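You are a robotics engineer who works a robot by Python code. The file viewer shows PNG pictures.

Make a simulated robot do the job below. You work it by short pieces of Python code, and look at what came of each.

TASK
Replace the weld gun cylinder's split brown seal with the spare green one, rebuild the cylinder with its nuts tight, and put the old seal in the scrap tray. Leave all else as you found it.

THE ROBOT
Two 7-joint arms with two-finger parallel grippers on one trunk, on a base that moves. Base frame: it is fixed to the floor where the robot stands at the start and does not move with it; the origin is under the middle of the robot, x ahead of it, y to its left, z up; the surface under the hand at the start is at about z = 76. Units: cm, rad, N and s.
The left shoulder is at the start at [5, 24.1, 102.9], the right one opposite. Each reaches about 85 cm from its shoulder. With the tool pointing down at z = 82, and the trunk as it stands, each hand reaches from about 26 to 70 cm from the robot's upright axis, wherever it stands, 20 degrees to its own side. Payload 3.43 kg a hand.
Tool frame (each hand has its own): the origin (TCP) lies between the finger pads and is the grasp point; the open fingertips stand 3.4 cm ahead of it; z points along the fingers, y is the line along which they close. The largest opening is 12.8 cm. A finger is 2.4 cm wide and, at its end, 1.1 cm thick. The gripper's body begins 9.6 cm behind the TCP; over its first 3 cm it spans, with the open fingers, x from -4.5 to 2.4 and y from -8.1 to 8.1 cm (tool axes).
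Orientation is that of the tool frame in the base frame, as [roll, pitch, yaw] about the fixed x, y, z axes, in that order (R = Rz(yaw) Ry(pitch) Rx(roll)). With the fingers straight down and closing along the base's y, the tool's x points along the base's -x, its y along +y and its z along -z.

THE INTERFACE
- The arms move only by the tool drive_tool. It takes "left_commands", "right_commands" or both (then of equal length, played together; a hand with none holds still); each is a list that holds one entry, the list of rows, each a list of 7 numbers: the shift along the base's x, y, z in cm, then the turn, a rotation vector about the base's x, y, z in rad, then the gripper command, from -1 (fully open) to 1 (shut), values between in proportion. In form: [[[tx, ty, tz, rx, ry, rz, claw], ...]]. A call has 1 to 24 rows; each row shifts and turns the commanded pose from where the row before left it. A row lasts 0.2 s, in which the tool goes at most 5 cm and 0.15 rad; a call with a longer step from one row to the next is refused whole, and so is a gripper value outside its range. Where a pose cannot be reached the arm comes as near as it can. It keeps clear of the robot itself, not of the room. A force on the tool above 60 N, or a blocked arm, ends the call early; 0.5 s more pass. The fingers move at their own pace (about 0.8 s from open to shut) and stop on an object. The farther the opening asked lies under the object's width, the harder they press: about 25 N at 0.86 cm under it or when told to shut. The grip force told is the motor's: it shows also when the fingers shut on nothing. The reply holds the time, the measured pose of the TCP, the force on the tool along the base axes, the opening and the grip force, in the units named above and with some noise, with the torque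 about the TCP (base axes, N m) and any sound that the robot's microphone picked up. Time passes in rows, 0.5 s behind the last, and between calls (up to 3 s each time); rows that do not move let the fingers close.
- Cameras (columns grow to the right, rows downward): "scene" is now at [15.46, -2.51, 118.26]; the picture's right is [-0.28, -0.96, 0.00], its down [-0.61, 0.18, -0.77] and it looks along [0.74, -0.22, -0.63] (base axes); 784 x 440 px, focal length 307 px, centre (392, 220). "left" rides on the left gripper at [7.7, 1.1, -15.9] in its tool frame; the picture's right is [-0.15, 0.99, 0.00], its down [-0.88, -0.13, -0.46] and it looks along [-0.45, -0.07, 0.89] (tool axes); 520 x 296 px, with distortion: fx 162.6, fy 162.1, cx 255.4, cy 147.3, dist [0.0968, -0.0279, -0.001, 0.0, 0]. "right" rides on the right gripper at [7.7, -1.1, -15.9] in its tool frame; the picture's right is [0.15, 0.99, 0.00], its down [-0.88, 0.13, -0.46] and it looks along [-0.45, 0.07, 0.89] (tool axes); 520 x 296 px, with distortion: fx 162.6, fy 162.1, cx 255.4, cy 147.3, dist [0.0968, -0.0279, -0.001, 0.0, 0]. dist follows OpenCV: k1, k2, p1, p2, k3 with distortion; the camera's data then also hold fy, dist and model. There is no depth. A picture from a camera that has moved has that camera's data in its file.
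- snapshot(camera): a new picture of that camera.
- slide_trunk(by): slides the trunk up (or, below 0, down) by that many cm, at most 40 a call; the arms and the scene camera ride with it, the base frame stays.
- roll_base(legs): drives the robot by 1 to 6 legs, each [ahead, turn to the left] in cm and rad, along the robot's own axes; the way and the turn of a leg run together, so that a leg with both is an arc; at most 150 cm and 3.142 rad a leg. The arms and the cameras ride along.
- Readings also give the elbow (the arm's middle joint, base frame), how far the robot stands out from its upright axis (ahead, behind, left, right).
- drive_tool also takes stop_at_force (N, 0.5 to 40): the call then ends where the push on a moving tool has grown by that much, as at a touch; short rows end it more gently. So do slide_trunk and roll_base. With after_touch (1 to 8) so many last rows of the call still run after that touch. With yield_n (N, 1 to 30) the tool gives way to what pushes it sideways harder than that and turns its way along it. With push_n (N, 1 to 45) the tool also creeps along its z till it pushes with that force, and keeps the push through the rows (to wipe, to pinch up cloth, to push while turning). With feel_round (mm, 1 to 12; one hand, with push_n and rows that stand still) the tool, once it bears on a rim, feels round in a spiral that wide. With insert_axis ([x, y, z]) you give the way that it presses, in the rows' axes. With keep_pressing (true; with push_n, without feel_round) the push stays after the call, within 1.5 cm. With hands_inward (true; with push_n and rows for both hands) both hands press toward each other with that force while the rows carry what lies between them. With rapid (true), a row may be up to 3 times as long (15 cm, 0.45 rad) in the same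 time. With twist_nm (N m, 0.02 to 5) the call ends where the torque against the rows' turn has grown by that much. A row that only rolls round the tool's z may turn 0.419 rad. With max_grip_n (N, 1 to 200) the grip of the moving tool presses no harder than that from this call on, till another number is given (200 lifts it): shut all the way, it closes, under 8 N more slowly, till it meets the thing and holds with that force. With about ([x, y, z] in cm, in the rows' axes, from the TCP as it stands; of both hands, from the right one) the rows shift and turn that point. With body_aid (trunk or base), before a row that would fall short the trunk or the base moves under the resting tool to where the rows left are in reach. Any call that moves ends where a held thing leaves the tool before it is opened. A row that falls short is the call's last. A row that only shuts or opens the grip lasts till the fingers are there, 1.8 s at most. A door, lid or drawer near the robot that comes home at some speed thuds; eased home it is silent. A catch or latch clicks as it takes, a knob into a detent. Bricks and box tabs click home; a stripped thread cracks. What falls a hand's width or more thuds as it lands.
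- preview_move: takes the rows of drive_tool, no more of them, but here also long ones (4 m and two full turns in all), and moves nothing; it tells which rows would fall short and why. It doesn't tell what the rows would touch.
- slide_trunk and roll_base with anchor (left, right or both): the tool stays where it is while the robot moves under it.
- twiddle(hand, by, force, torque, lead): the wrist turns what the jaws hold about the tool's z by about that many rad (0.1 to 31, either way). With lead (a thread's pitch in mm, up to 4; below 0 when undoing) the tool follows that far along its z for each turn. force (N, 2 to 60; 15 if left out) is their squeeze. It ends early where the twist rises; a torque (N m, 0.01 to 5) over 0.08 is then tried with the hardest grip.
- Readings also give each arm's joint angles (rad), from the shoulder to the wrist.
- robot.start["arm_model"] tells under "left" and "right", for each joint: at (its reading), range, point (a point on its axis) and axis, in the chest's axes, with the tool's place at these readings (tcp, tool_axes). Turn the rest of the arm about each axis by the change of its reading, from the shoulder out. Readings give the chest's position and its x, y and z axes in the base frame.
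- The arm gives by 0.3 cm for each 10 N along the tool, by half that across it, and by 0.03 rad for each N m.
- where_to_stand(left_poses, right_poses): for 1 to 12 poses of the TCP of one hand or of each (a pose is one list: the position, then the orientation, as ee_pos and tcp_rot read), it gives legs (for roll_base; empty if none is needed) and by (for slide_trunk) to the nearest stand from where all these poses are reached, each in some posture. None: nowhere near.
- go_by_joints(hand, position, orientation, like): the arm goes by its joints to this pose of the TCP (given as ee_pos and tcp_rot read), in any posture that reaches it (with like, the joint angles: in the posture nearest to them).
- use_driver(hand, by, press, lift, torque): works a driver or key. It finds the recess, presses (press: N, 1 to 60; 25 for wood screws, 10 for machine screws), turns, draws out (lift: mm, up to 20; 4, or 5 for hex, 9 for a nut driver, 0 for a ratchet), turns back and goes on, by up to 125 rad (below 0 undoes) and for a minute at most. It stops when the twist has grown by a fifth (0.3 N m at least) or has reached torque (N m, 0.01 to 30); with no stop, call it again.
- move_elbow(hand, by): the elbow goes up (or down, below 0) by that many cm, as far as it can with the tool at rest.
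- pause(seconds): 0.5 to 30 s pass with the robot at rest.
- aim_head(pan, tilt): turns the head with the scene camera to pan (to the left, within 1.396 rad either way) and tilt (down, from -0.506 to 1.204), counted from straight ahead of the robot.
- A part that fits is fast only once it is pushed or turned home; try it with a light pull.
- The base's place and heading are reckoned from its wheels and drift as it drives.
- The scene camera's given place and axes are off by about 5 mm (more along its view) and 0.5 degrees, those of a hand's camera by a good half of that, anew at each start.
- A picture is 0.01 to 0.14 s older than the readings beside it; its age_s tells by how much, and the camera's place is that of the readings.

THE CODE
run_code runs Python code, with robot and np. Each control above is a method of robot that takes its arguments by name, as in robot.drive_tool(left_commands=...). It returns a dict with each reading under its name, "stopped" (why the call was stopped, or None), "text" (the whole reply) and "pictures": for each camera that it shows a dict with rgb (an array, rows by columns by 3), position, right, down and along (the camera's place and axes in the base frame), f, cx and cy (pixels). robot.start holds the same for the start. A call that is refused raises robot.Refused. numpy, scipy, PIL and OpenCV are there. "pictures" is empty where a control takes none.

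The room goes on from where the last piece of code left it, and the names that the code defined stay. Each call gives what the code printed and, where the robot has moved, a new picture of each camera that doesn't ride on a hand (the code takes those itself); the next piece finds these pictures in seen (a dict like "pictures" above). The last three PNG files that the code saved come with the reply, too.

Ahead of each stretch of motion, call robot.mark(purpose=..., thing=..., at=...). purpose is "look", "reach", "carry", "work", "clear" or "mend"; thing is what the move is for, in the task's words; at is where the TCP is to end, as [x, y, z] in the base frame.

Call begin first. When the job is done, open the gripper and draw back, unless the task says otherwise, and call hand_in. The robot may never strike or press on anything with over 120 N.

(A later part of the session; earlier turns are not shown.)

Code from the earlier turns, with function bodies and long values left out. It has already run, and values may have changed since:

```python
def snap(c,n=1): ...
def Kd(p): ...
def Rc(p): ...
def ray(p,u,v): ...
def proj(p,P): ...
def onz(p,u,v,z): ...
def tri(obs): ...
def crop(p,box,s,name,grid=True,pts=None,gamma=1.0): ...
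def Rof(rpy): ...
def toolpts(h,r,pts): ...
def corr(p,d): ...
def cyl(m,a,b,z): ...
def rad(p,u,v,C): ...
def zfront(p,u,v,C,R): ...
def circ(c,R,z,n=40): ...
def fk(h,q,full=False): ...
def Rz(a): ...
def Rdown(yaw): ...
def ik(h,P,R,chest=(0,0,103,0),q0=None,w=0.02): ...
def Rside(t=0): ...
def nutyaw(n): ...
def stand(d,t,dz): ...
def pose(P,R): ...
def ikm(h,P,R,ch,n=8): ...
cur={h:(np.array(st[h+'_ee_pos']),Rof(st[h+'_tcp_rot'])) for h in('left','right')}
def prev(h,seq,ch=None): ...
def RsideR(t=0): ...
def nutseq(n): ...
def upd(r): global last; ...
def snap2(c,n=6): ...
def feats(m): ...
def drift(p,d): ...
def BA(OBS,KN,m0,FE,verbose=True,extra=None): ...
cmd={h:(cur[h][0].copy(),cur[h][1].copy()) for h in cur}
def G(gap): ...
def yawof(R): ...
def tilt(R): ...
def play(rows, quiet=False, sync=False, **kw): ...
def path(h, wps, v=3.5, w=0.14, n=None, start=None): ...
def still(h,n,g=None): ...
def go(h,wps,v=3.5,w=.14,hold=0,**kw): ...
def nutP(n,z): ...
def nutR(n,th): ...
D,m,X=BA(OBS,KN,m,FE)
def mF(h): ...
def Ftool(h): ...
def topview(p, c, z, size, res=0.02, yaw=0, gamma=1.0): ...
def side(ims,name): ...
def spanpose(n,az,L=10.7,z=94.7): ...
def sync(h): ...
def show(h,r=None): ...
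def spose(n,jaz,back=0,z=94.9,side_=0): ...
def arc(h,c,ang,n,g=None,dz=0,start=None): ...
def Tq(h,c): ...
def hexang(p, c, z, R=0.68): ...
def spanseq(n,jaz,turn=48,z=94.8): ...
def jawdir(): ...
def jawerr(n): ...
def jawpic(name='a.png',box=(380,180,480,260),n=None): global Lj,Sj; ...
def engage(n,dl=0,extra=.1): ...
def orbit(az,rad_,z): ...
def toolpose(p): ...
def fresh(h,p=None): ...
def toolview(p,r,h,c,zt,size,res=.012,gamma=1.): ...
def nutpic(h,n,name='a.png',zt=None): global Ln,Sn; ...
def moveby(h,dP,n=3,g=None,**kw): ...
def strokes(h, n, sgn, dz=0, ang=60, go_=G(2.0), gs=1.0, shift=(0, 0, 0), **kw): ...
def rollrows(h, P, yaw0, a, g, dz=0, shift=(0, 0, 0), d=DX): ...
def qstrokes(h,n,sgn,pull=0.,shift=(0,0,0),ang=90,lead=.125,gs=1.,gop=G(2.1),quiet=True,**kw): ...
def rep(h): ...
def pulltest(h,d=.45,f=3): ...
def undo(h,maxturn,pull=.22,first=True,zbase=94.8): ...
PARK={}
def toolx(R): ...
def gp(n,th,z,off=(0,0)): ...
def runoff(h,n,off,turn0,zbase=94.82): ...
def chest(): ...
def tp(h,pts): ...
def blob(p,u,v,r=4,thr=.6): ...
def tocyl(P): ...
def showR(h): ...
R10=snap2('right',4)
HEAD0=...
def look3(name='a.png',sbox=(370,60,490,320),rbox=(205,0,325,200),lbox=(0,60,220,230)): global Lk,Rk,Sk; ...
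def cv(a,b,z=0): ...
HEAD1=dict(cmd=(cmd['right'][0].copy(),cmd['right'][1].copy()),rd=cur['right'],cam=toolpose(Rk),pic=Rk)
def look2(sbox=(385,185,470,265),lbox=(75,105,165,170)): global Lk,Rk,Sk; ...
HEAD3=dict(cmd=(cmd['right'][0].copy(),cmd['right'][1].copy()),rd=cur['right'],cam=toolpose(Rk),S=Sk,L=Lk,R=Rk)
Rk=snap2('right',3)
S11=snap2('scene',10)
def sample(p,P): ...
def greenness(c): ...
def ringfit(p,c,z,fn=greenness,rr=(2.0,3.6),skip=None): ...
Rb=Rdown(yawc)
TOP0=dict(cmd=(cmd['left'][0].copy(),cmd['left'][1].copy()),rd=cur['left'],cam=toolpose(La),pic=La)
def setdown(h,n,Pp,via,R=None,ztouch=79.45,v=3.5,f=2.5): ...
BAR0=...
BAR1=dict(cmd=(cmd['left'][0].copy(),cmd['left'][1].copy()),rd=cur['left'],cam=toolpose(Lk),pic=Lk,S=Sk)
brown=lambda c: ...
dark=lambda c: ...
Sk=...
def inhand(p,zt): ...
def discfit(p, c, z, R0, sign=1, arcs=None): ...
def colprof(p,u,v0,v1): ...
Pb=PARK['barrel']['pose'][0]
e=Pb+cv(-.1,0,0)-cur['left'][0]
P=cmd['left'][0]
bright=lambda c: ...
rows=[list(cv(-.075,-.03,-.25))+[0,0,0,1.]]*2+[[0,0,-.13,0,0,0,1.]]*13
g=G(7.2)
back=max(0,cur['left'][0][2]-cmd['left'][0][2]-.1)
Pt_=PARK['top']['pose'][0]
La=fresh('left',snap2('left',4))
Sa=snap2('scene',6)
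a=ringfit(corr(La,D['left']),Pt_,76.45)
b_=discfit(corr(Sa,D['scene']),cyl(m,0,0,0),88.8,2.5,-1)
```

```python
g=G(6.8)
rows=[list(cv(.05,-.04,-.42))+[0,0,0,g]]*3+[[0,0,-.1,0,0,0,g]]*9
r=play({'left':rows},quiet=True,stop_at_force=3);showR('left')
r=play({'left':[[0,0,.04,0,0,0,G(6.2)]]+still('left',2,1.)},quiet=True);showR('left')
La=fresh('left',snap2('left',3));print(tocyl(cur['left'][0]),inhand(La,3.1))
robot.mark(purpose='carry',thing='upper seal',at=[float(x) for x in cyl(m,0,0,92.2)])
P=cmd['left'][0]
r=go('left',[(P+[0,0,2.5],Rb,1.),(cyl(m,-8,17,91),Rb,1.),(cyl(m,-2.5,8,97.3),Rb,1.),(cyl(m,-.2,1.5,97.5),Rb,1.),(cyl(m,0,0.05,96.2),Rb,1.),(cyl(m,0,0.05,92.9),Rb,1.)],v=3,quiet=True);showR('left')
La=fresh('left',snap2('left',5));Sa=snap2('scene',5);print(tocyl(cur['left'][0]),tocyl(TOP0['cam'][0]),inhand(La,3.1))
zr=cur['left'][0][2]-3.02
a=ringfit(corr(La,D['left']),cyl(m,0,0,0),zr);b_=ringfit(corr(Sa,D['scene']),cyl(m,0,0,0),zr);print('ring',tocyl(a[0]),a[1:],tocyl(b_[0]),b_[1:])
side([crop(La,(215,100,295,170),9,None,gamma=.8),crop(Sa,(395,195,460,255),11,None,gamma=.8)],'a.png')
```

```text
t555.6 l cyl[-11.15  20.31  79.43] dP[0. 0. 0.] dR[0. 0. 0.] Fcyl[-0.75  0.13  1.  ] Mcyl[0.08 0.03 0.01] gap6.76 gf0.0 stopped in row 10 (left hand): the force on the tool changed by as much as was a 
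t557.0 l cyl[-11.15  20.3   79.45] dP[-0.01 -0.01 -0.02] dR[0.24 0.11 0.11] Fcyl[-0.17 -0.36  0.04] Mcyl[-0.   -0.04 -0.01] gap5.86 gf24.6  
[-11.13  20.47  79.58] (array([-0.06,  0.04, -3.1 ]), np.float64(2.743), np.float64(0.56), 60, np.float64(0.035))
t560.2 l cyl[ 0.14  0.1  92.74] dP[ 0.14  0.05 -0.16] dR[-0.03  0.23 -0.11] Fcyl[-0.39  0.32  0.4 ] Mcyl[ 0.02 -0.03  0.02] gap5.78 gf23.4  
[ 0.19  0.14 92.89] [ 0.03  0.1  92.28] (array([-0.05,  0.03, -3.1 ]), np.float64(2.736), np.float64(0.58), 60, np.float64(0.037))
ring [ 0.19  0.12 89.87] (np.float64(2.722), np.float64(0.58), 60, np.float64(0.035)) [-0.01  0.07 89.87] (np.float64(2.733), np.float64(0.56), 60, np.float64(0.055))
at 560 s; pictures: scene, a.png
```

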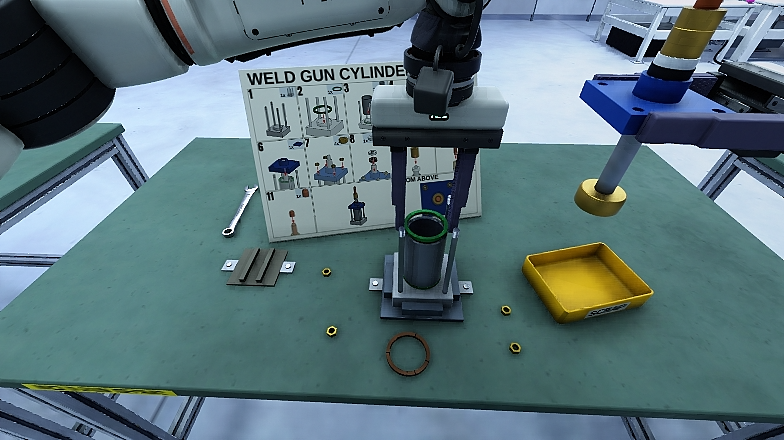

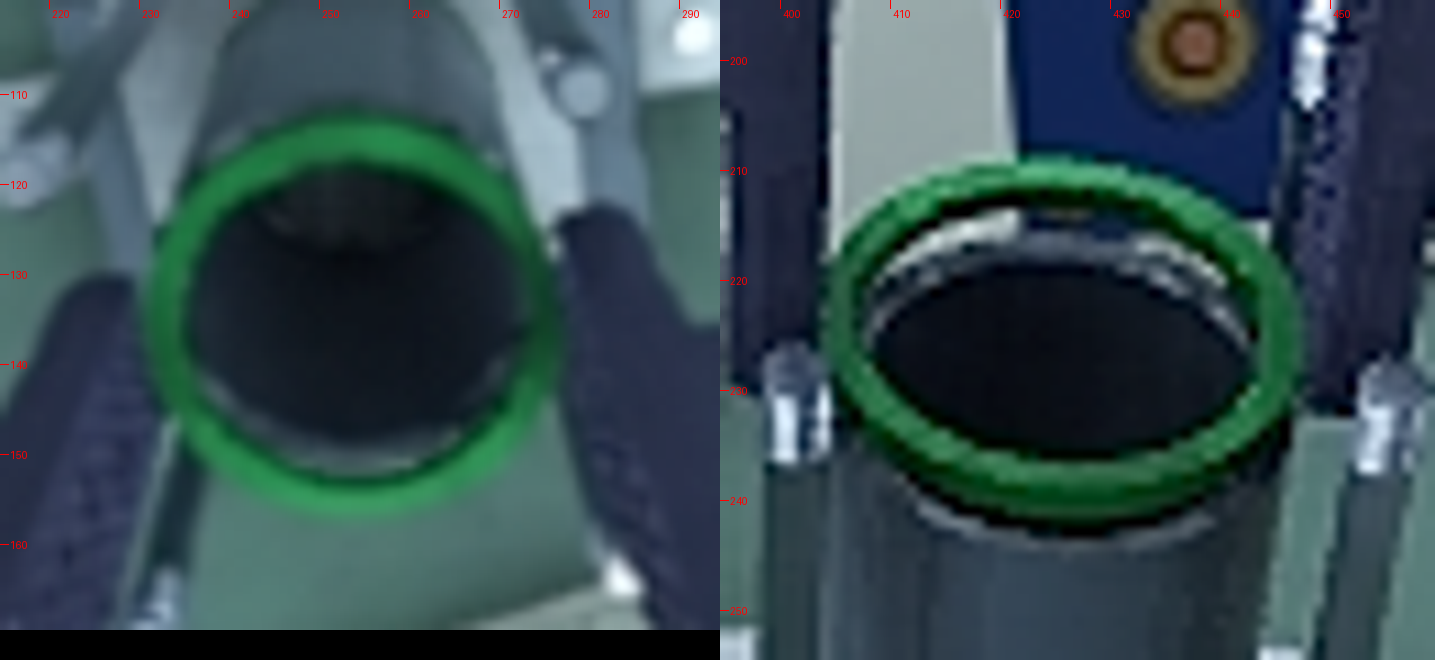

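```python
rows=[list(cv(-.095,-.035,-.08))+[0,0,0,1.]]*2+[[0,0,-.1,0,0,0,1.]]*6
r=play({'left':rows},quiet=True,stop_at_force=2.5);showR('left')
La=fresh('left',snap2('left',5));Sa=snap2('scene',5);print(tocyl(cur['left'][0]))
a=ringfit(corr(La,D['left']),cyl(m,0,0,0),89.2);b_=ringfit(corr(Sa,D['scene']),cyl(m,0,0,0),89.2);print('ring',tocyl(a[0]),a[1:],tocyl(b_[0]),b_[1:])
side([crop(La,(215,100,295,170),9,None,gamma=.8),crop(TOP0['pic'],(215,100,295,170),9,None,gamma=.8)],'a.png')
side([crop(Sa,(395,195,460,255),11,None,gamma=.8),crop(S11,(395,195,460,255),11,None,gamma=.8)],'b.png')
```

```text
t562.4 l cyl[-0.03  0.22 92.37] dP[0. 0. 0.] dR[0. 0. 0.] Fcyl[-0.19  0.36  1.4 ] Mcyl[-0.02  0.01 -0.03] gap5.78 gf22.9 stopped in row 8 (left hand): the force on the tool changed by as much as was as 
[-0.09  0.16 92.51]
ring [ 0.03  0.12 89.2 ] (np.float64(2.765), np.float64(0.56), 60, np.float64(0.037)) [ 0.    0.06 89.2 ] (np.float64(2.756), np.float64(0.56), 60, np.float64(0.048))
at 562 s; pictures: scene, a.png, b.png
```

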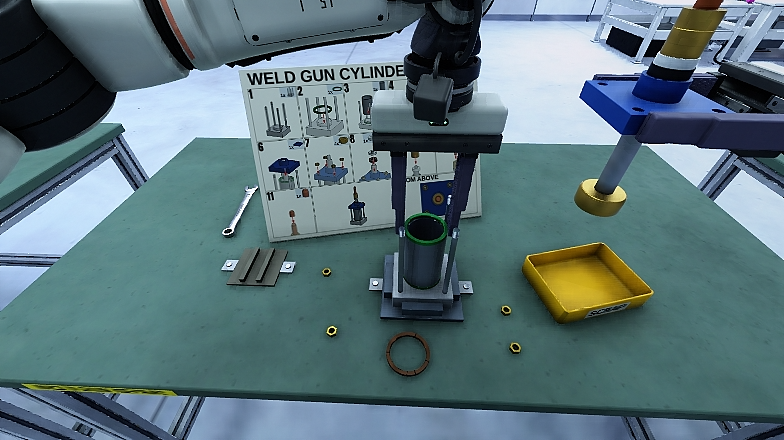

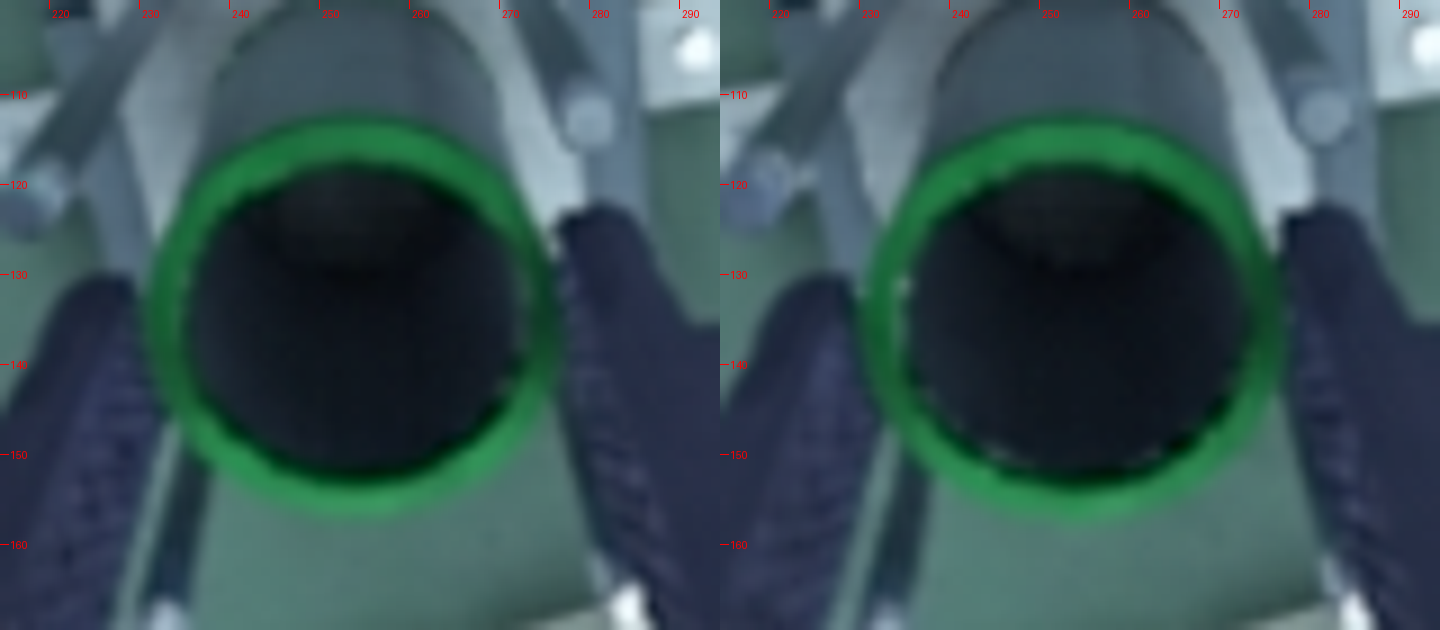

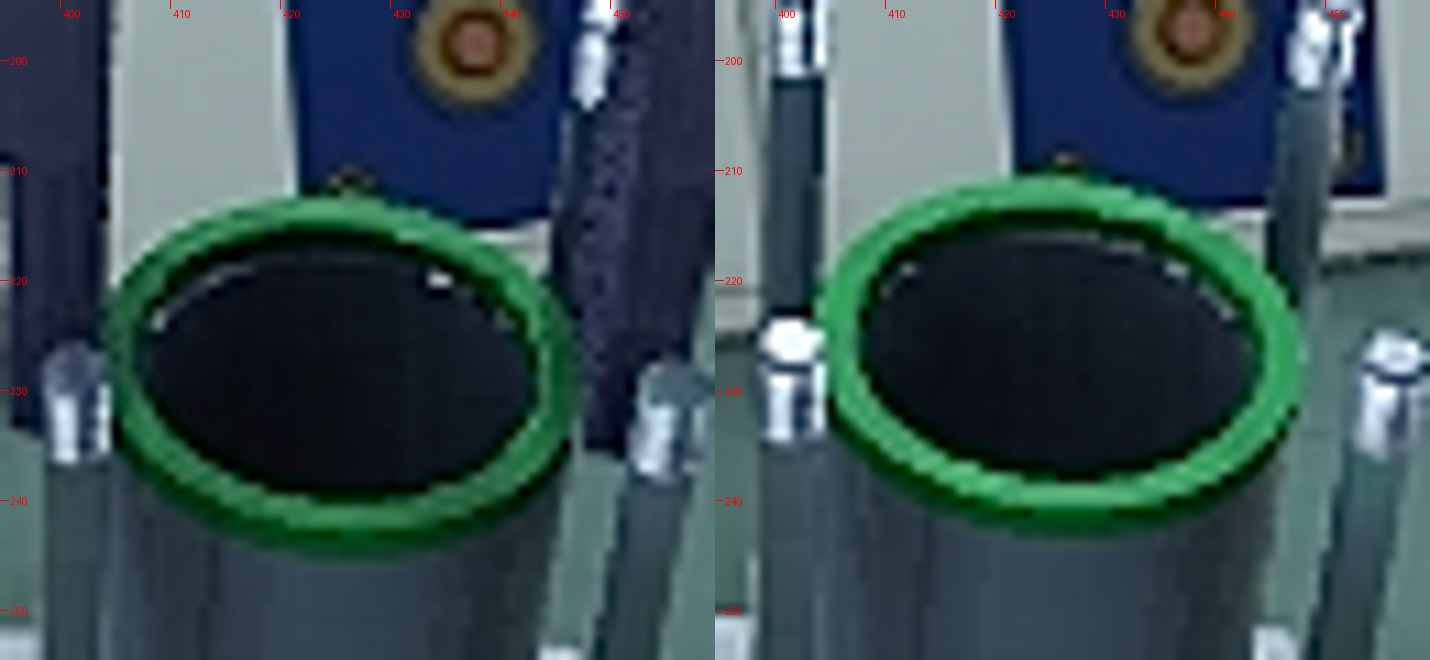

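```python
def both(L,R,**kw):
    n=max(len(L),len(R));L=L+still('left',n-len(L),L[-1][6]);R=R+still('right',n-len(R),R[-1][6])
    return play({'left':L,'right':R},**kw)
robot.mark(purpose='clear',thing='upper seal',at=[float(x) for x in cyl(m,0,21,99)])
g=G(6.9);r=play({'left':[[0,0,0,0,0,0,G(6.2)],[0,0,0,0,0,0,g]]},quiet=True)
r=go('left',[(cmd['left'][0]+[0,0,1.8],Rb,g),(cyl(m,0,7,96.5),Rb,g),(cyl(m,0,21,99),Rb,G(5))],v=3.2,quiet=True)
robot.mark(purpose='carry',thing='cap with piston rod and electrode',at=[float(x) for x in HEAD0['cmd'][0]])
P3,R3=HEAD3['cmd']
r=go('right',[(P3+cv(0,-5,5),R3,1.),(P3+cv(0,-.3,4.4),R3,1.),(P3+[0,0,3],R3,1.),(P3+[0,0,.7],R3,1.)],v=2.2,hold=2,quiet=True);showR('right')
look2();print('ref',tocyl(HEAD3['cam'][0]))
a=ringfit(corr(Sk,D['scene']),cyl(m,0,0,0),89.2);print(tocyl(a[0]),a[1:])
side([crop(p,(395,190,460,255),11,None,gamma=.8) for p in (Sk,HEAD3['S'])],'b.png')
side([crop(p,(205,60,325,200),6,None) for p in (Rk,HEAD3['R'])],'c.png')
```

```text
t569.5 r cyl[ -0.17   0.14 102.08] dP[-0.12  0.2  -0.15] dR[ 0.02  0.16 -0.04] Fcyl[  0.42   0.36 -12.05] Mcyl[ 0.02 -0.   -0.05] gap9.0 gf25.0  
right cam pose [ -0.31   0.14 102.08]
ref [ -0.1   -0.07 101.42]
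[-0.09  0.04 89.2 ] (np.float64(2.79), np.float64(0.62), 41, np.float64(0.128))
at 570 s; pictures: scene, a.png, b.png, c.png
```

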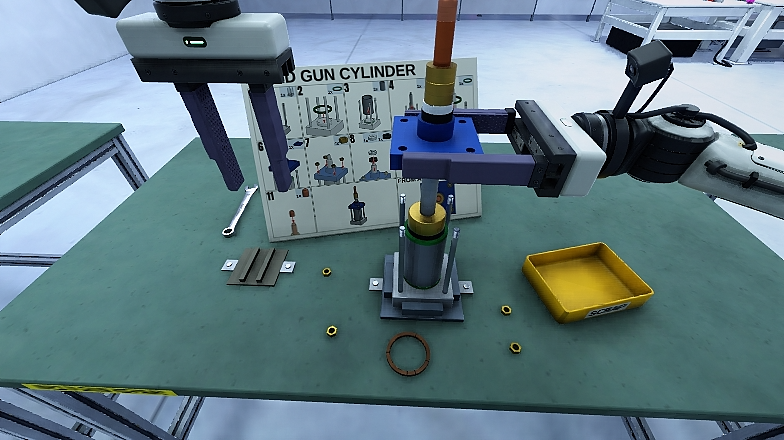

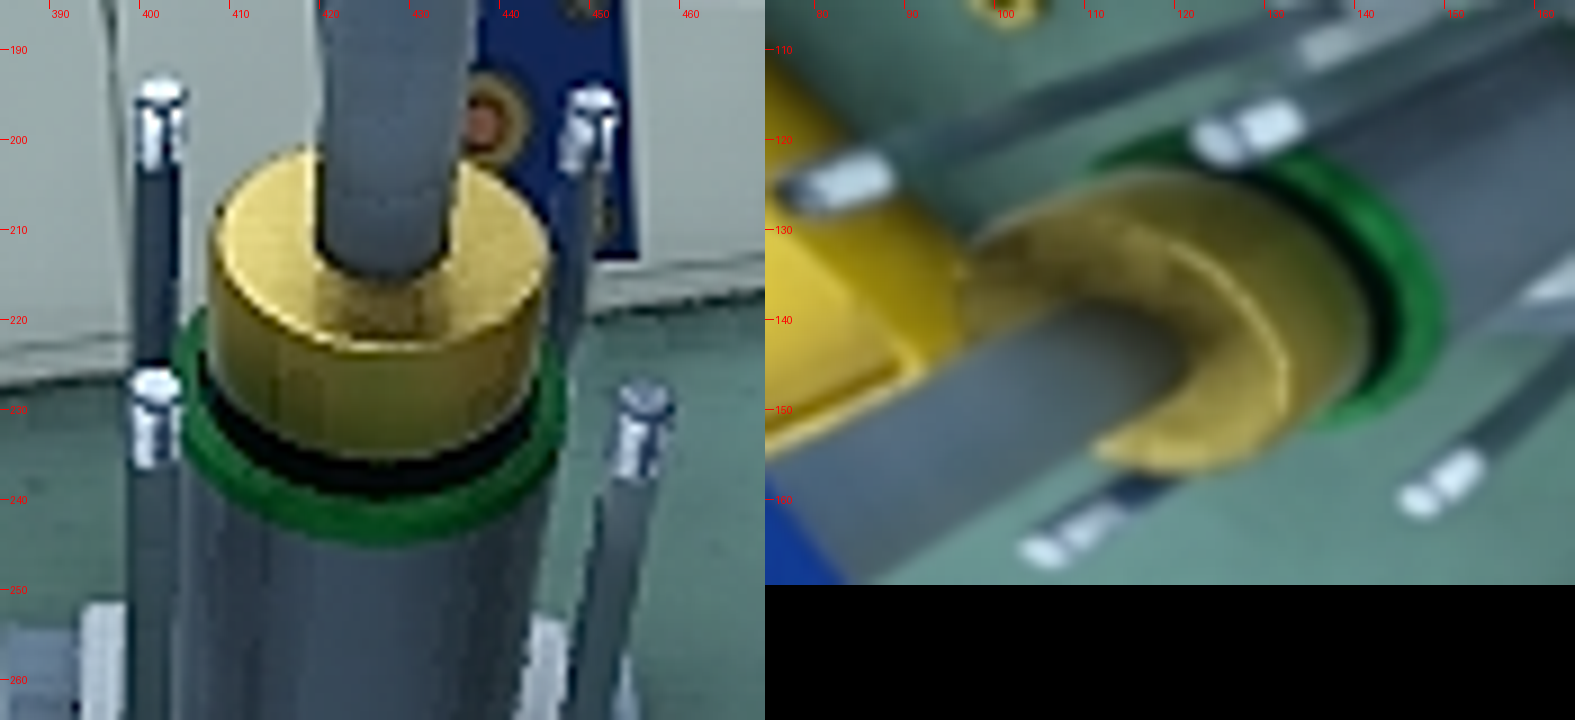

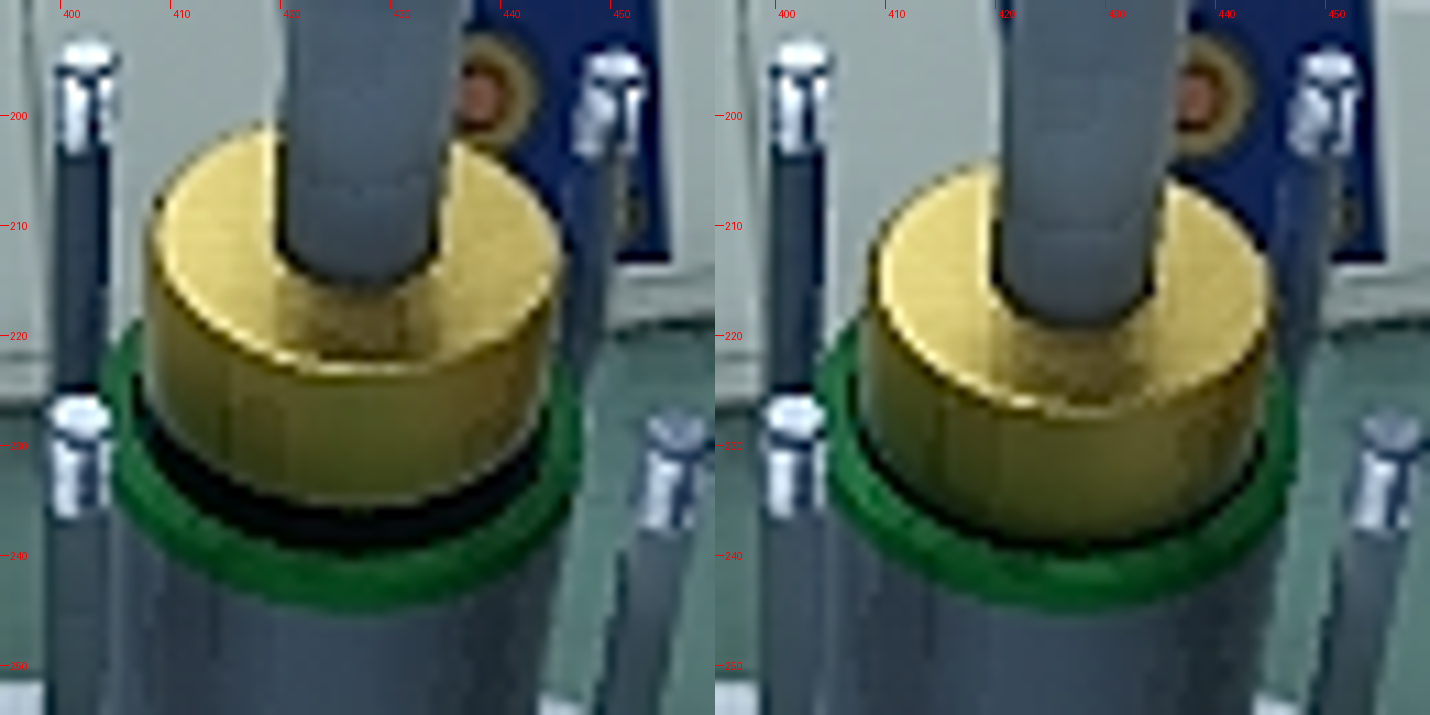

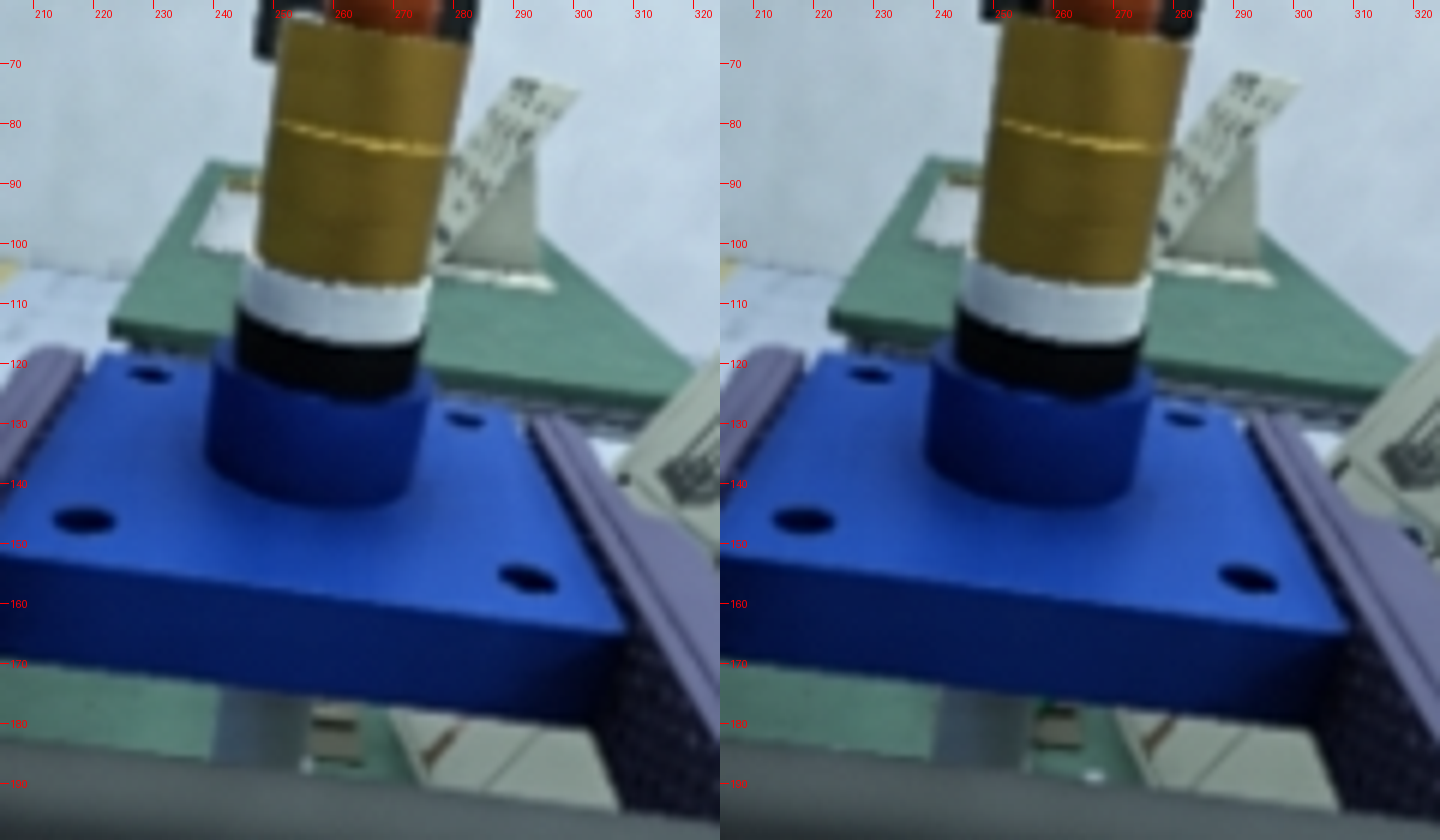

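```python
robot.mark(purpose='work',thing='piston into the barrel',at=[float(x) for x in HEAD1['cmd'][0]])
rows=[list(cv(.035,-.03,-.15))+[0,0,0,1.]]*2+[[0,0,-.17,0,0,0,1.]]*12+still('right',2)
r=play({'right':rows},quiet=True,stop_at_force=3);showR('right')
look2()
```

```text
t572.9 r cyl[ 0.02  0.   99.97] dP[0.   0.12 0.08] dR[0.01 0.22 0.02] Fcyl[ -0.6   -0.2  -11.95] Mcyl[ 0.   -0.02 -0.01] gap9.0 gf25.2  
right cam pose [-0.09 -0.09 99.9 ]
at 573 s; pictures: scene, a.png
```

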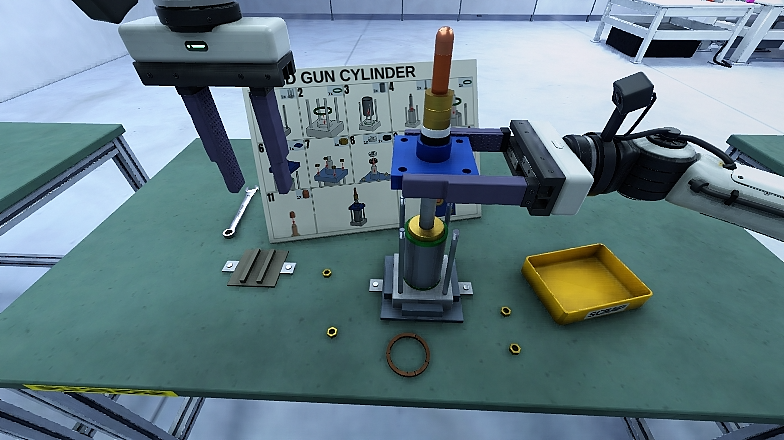

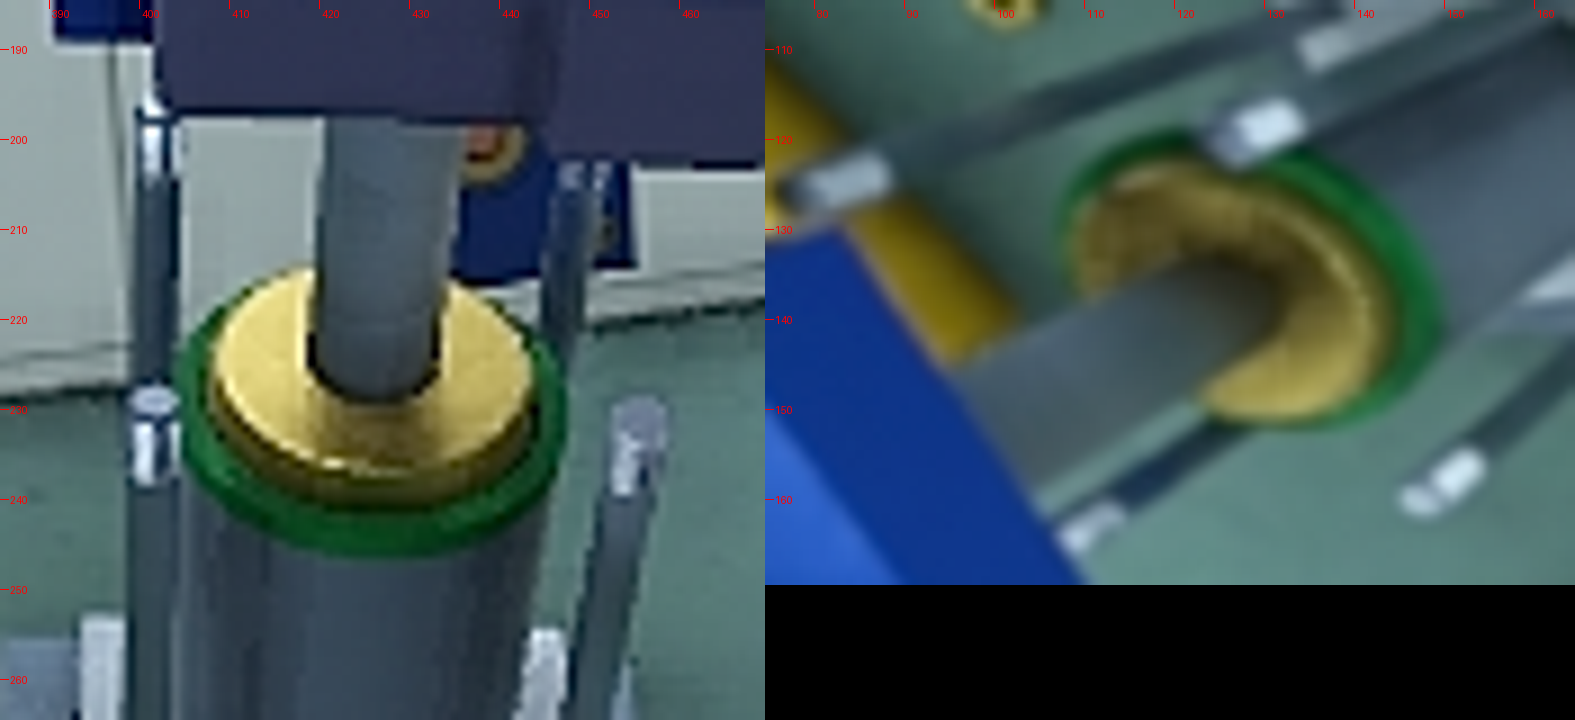

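```python
dz=HEAD1['cmd'][0][2]-.1-cmd['right'][0][2]
r=play({'right':[[0,0,dz/13,0,0,0,1.]]*13+still('right',2)},quiet=True,stop_at_force=4);showR('right')
Rk=snap2('right',4);Sk=snap2('scene',4);print(tocyl(toolpose(Rk)[0]),tocyl(HEAD1['cam'][0]),tocyl(HEAD1['rd'][0]))
side([crop(p,(200,150,310,200),7.5,None,gamma=.7) for p in (Rk,HEAD1['pic'])],'a.png')
crop(Sk,(380,165,480,260),9,'b.png',gamma=.8)
```

```text
t576.4 r cyl[-0.03 -0.11 93.56] dP[-0.05  0.01 -0.07] dR[ 0.02  0.16 -0.09] Fcyl[ -0.13  -0.17 -12.05] Mcyl[-0.02  0.    0.01] gap9.0 gf24.7  
[-0.11 -0.09 93.58] [ 0.05 -0.2  93.46] [ 0.08  0.09 93.44]
at 576 s; pictures: scene, a.png, b.png
```

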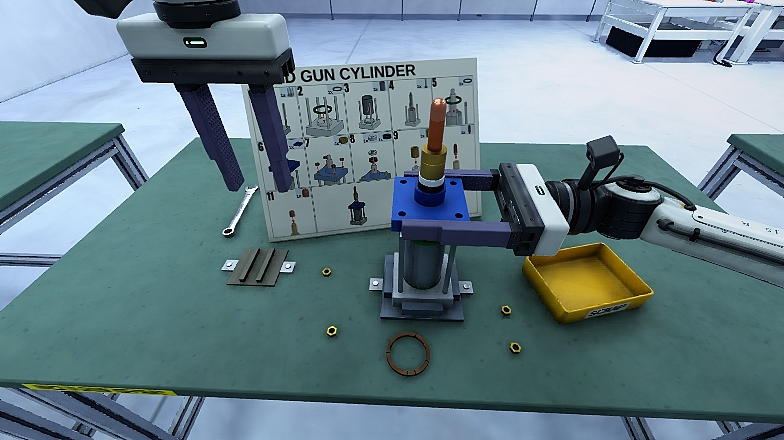

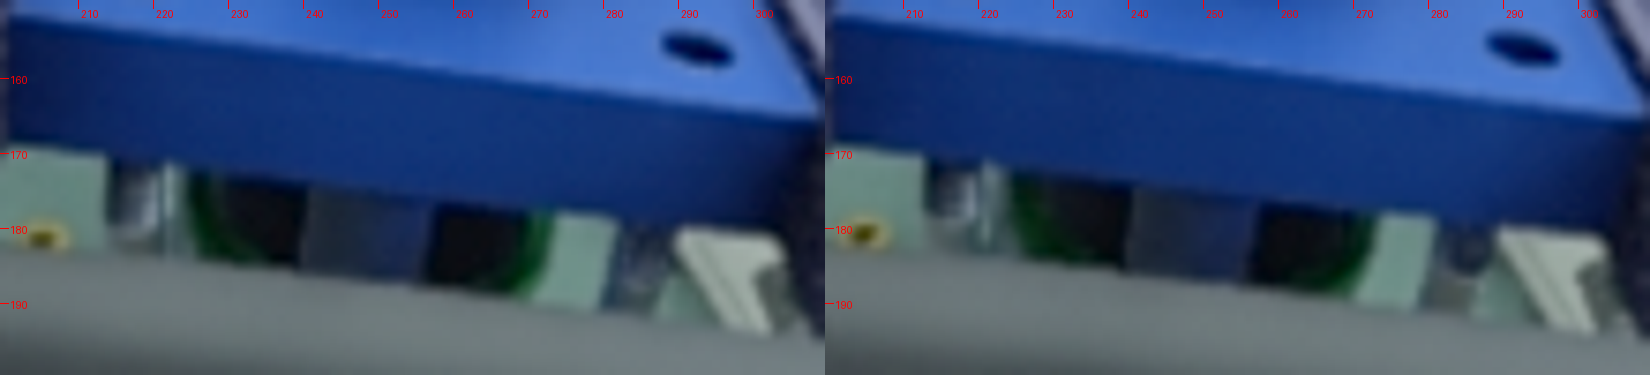

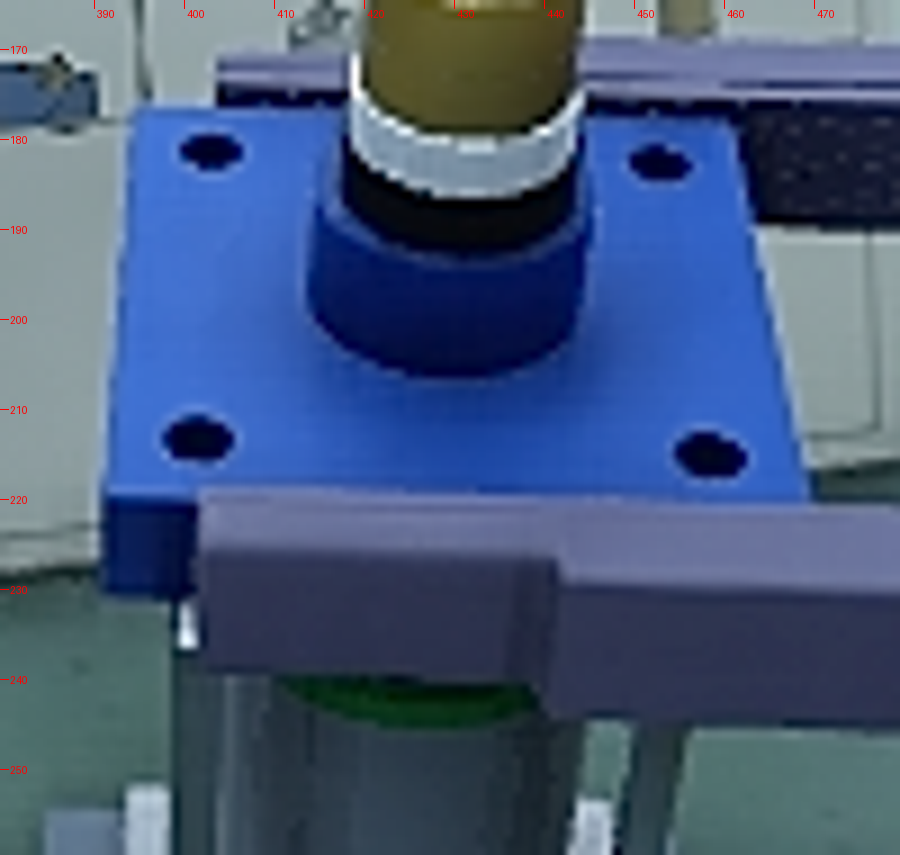

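```python
robot.mark(purpose='work',thing='blue cap onto the tie rods',at=[float(x) for x in HEAD0['cmd'][0]])
r=play({'right':[list(cv(.03,0,-.15))+[0,0,0,1.]]+[[0,0,-.15,0,0,0,1.]]*5+still('right',2)},quiet=True,stop_at_force=4);showR('right')
if not r['stopped']:
    r=play({'right':[[0,0,-.2,0,0,0,1.]]*9+still('right',2)},quiet=True,stop_at_force=11);showR('right')
look3()
```

```text
t578.2 r cyl[-0.07  0.   92.69] dP[-0.12  0.12 -0.04] dR[ 0.03  0.22 -0.09] Fcyl[  0.24   0.02 -11.87] Mcyl[-0.02 -0.01  0.01] gap9.0 gf25.0  
t580.1 r cyl[-0.08  0.03 92.08] dP[0. 0. 0.] dR[0. 0. 0.] Fcyl[ 0.02 -0.1  -4.2 ] Mcyl[ 0.01 -0.07  0.01] gap9.0 gf25.0 stopped in row 7 (right hand): the force on the tool changed by as much as was a
at 580 s; pictures: scene, a.png, b.png
```

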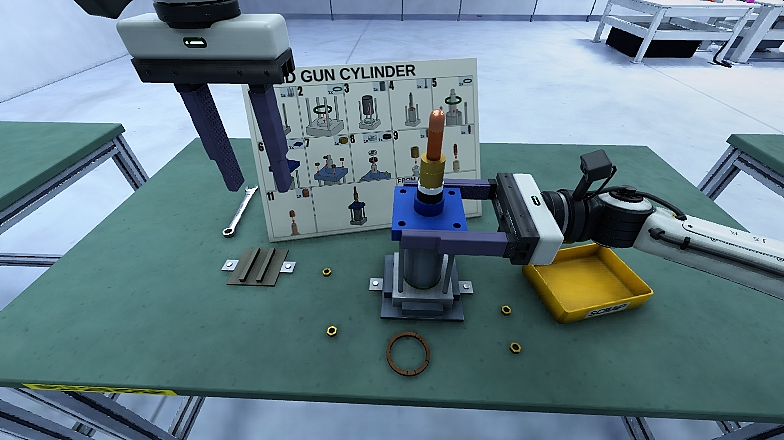

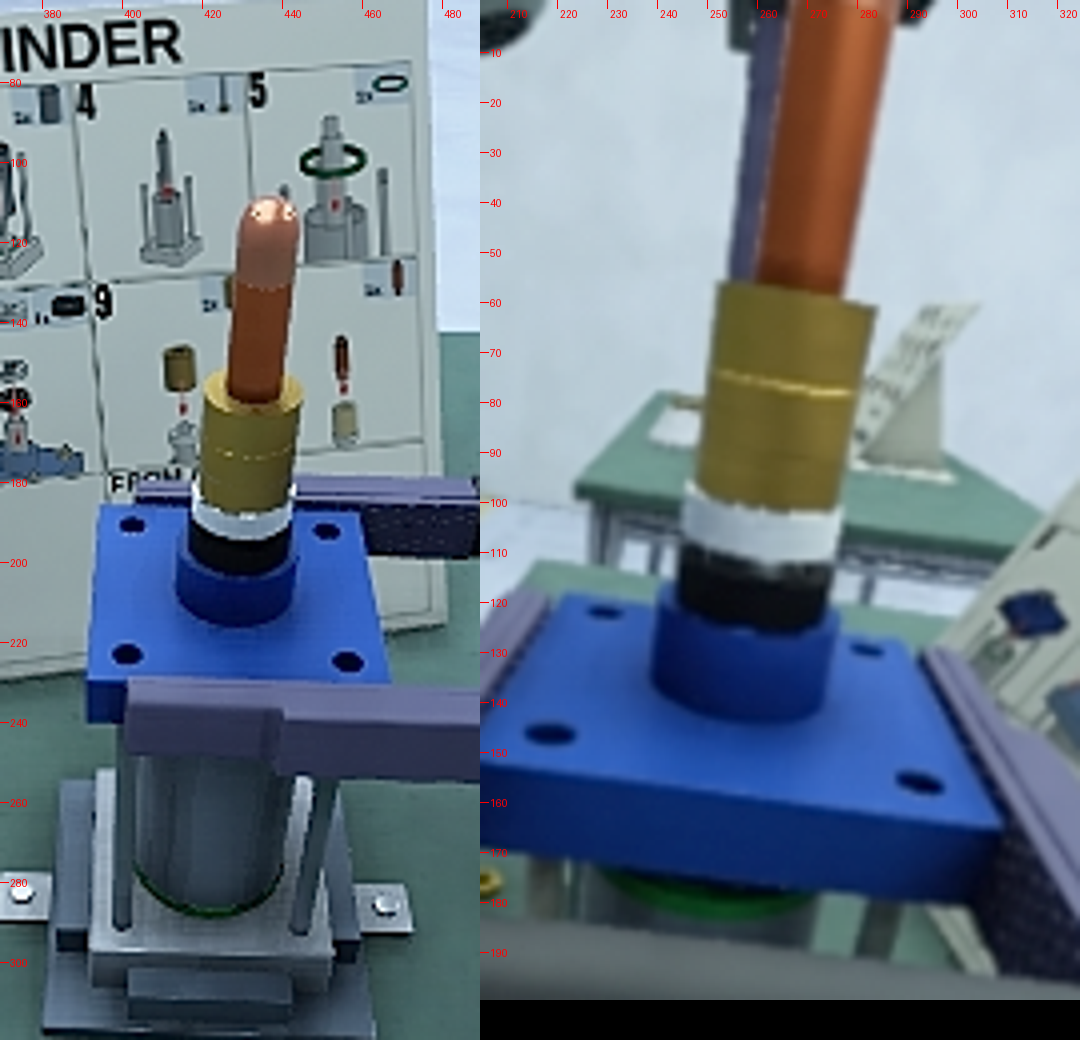

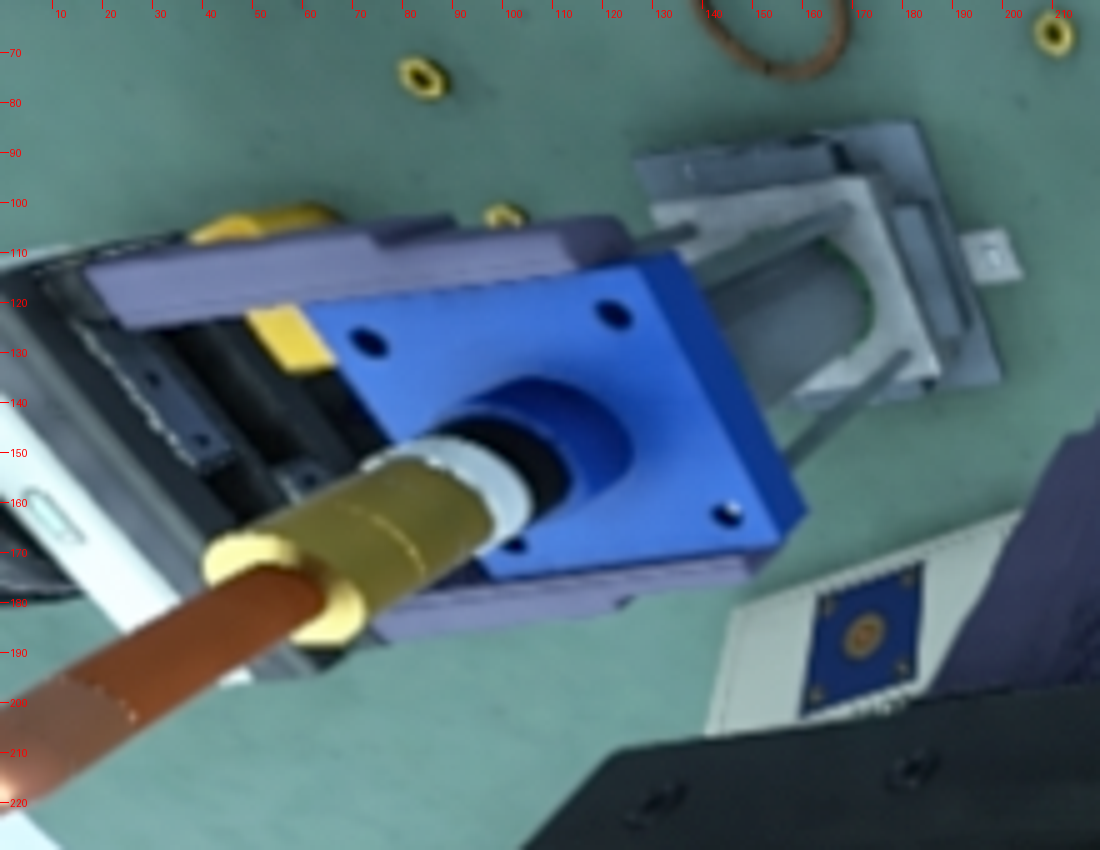

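```python
r=play({'right':[[0,0,-.2,0,0,0,1.]]*8+[[0,0,-.12,0,0,0,1.]]*6+still('right',2)},quiet=True,stop_at_force=15);showR('right')
look3();print(tocyl(toolpose(Rk)[0]),tocyl(HEAD0['cam'][0]))
side([crop(p,(205,20,325,200),5,None) for p in (Rk,R10)],'c.png')
```

```text
t581.8 r cyl[-0.11 -0.05 92.02] dP[0. 0. 0.] dR[0. 0. 0.] Fcyl[-1.22 -0.5  -4.3 ] Mcyl[-0.01 -0.03 -0.01] gap9.0 gf25.1 stopped in row 6 (right hand): the force on the tool changed by as much as was a 
[ 0.14 -0.07 92.05] [-0.06 -0.05 90.44]
at 582 s; pictures: scene, a.png, b.png, c.png
```

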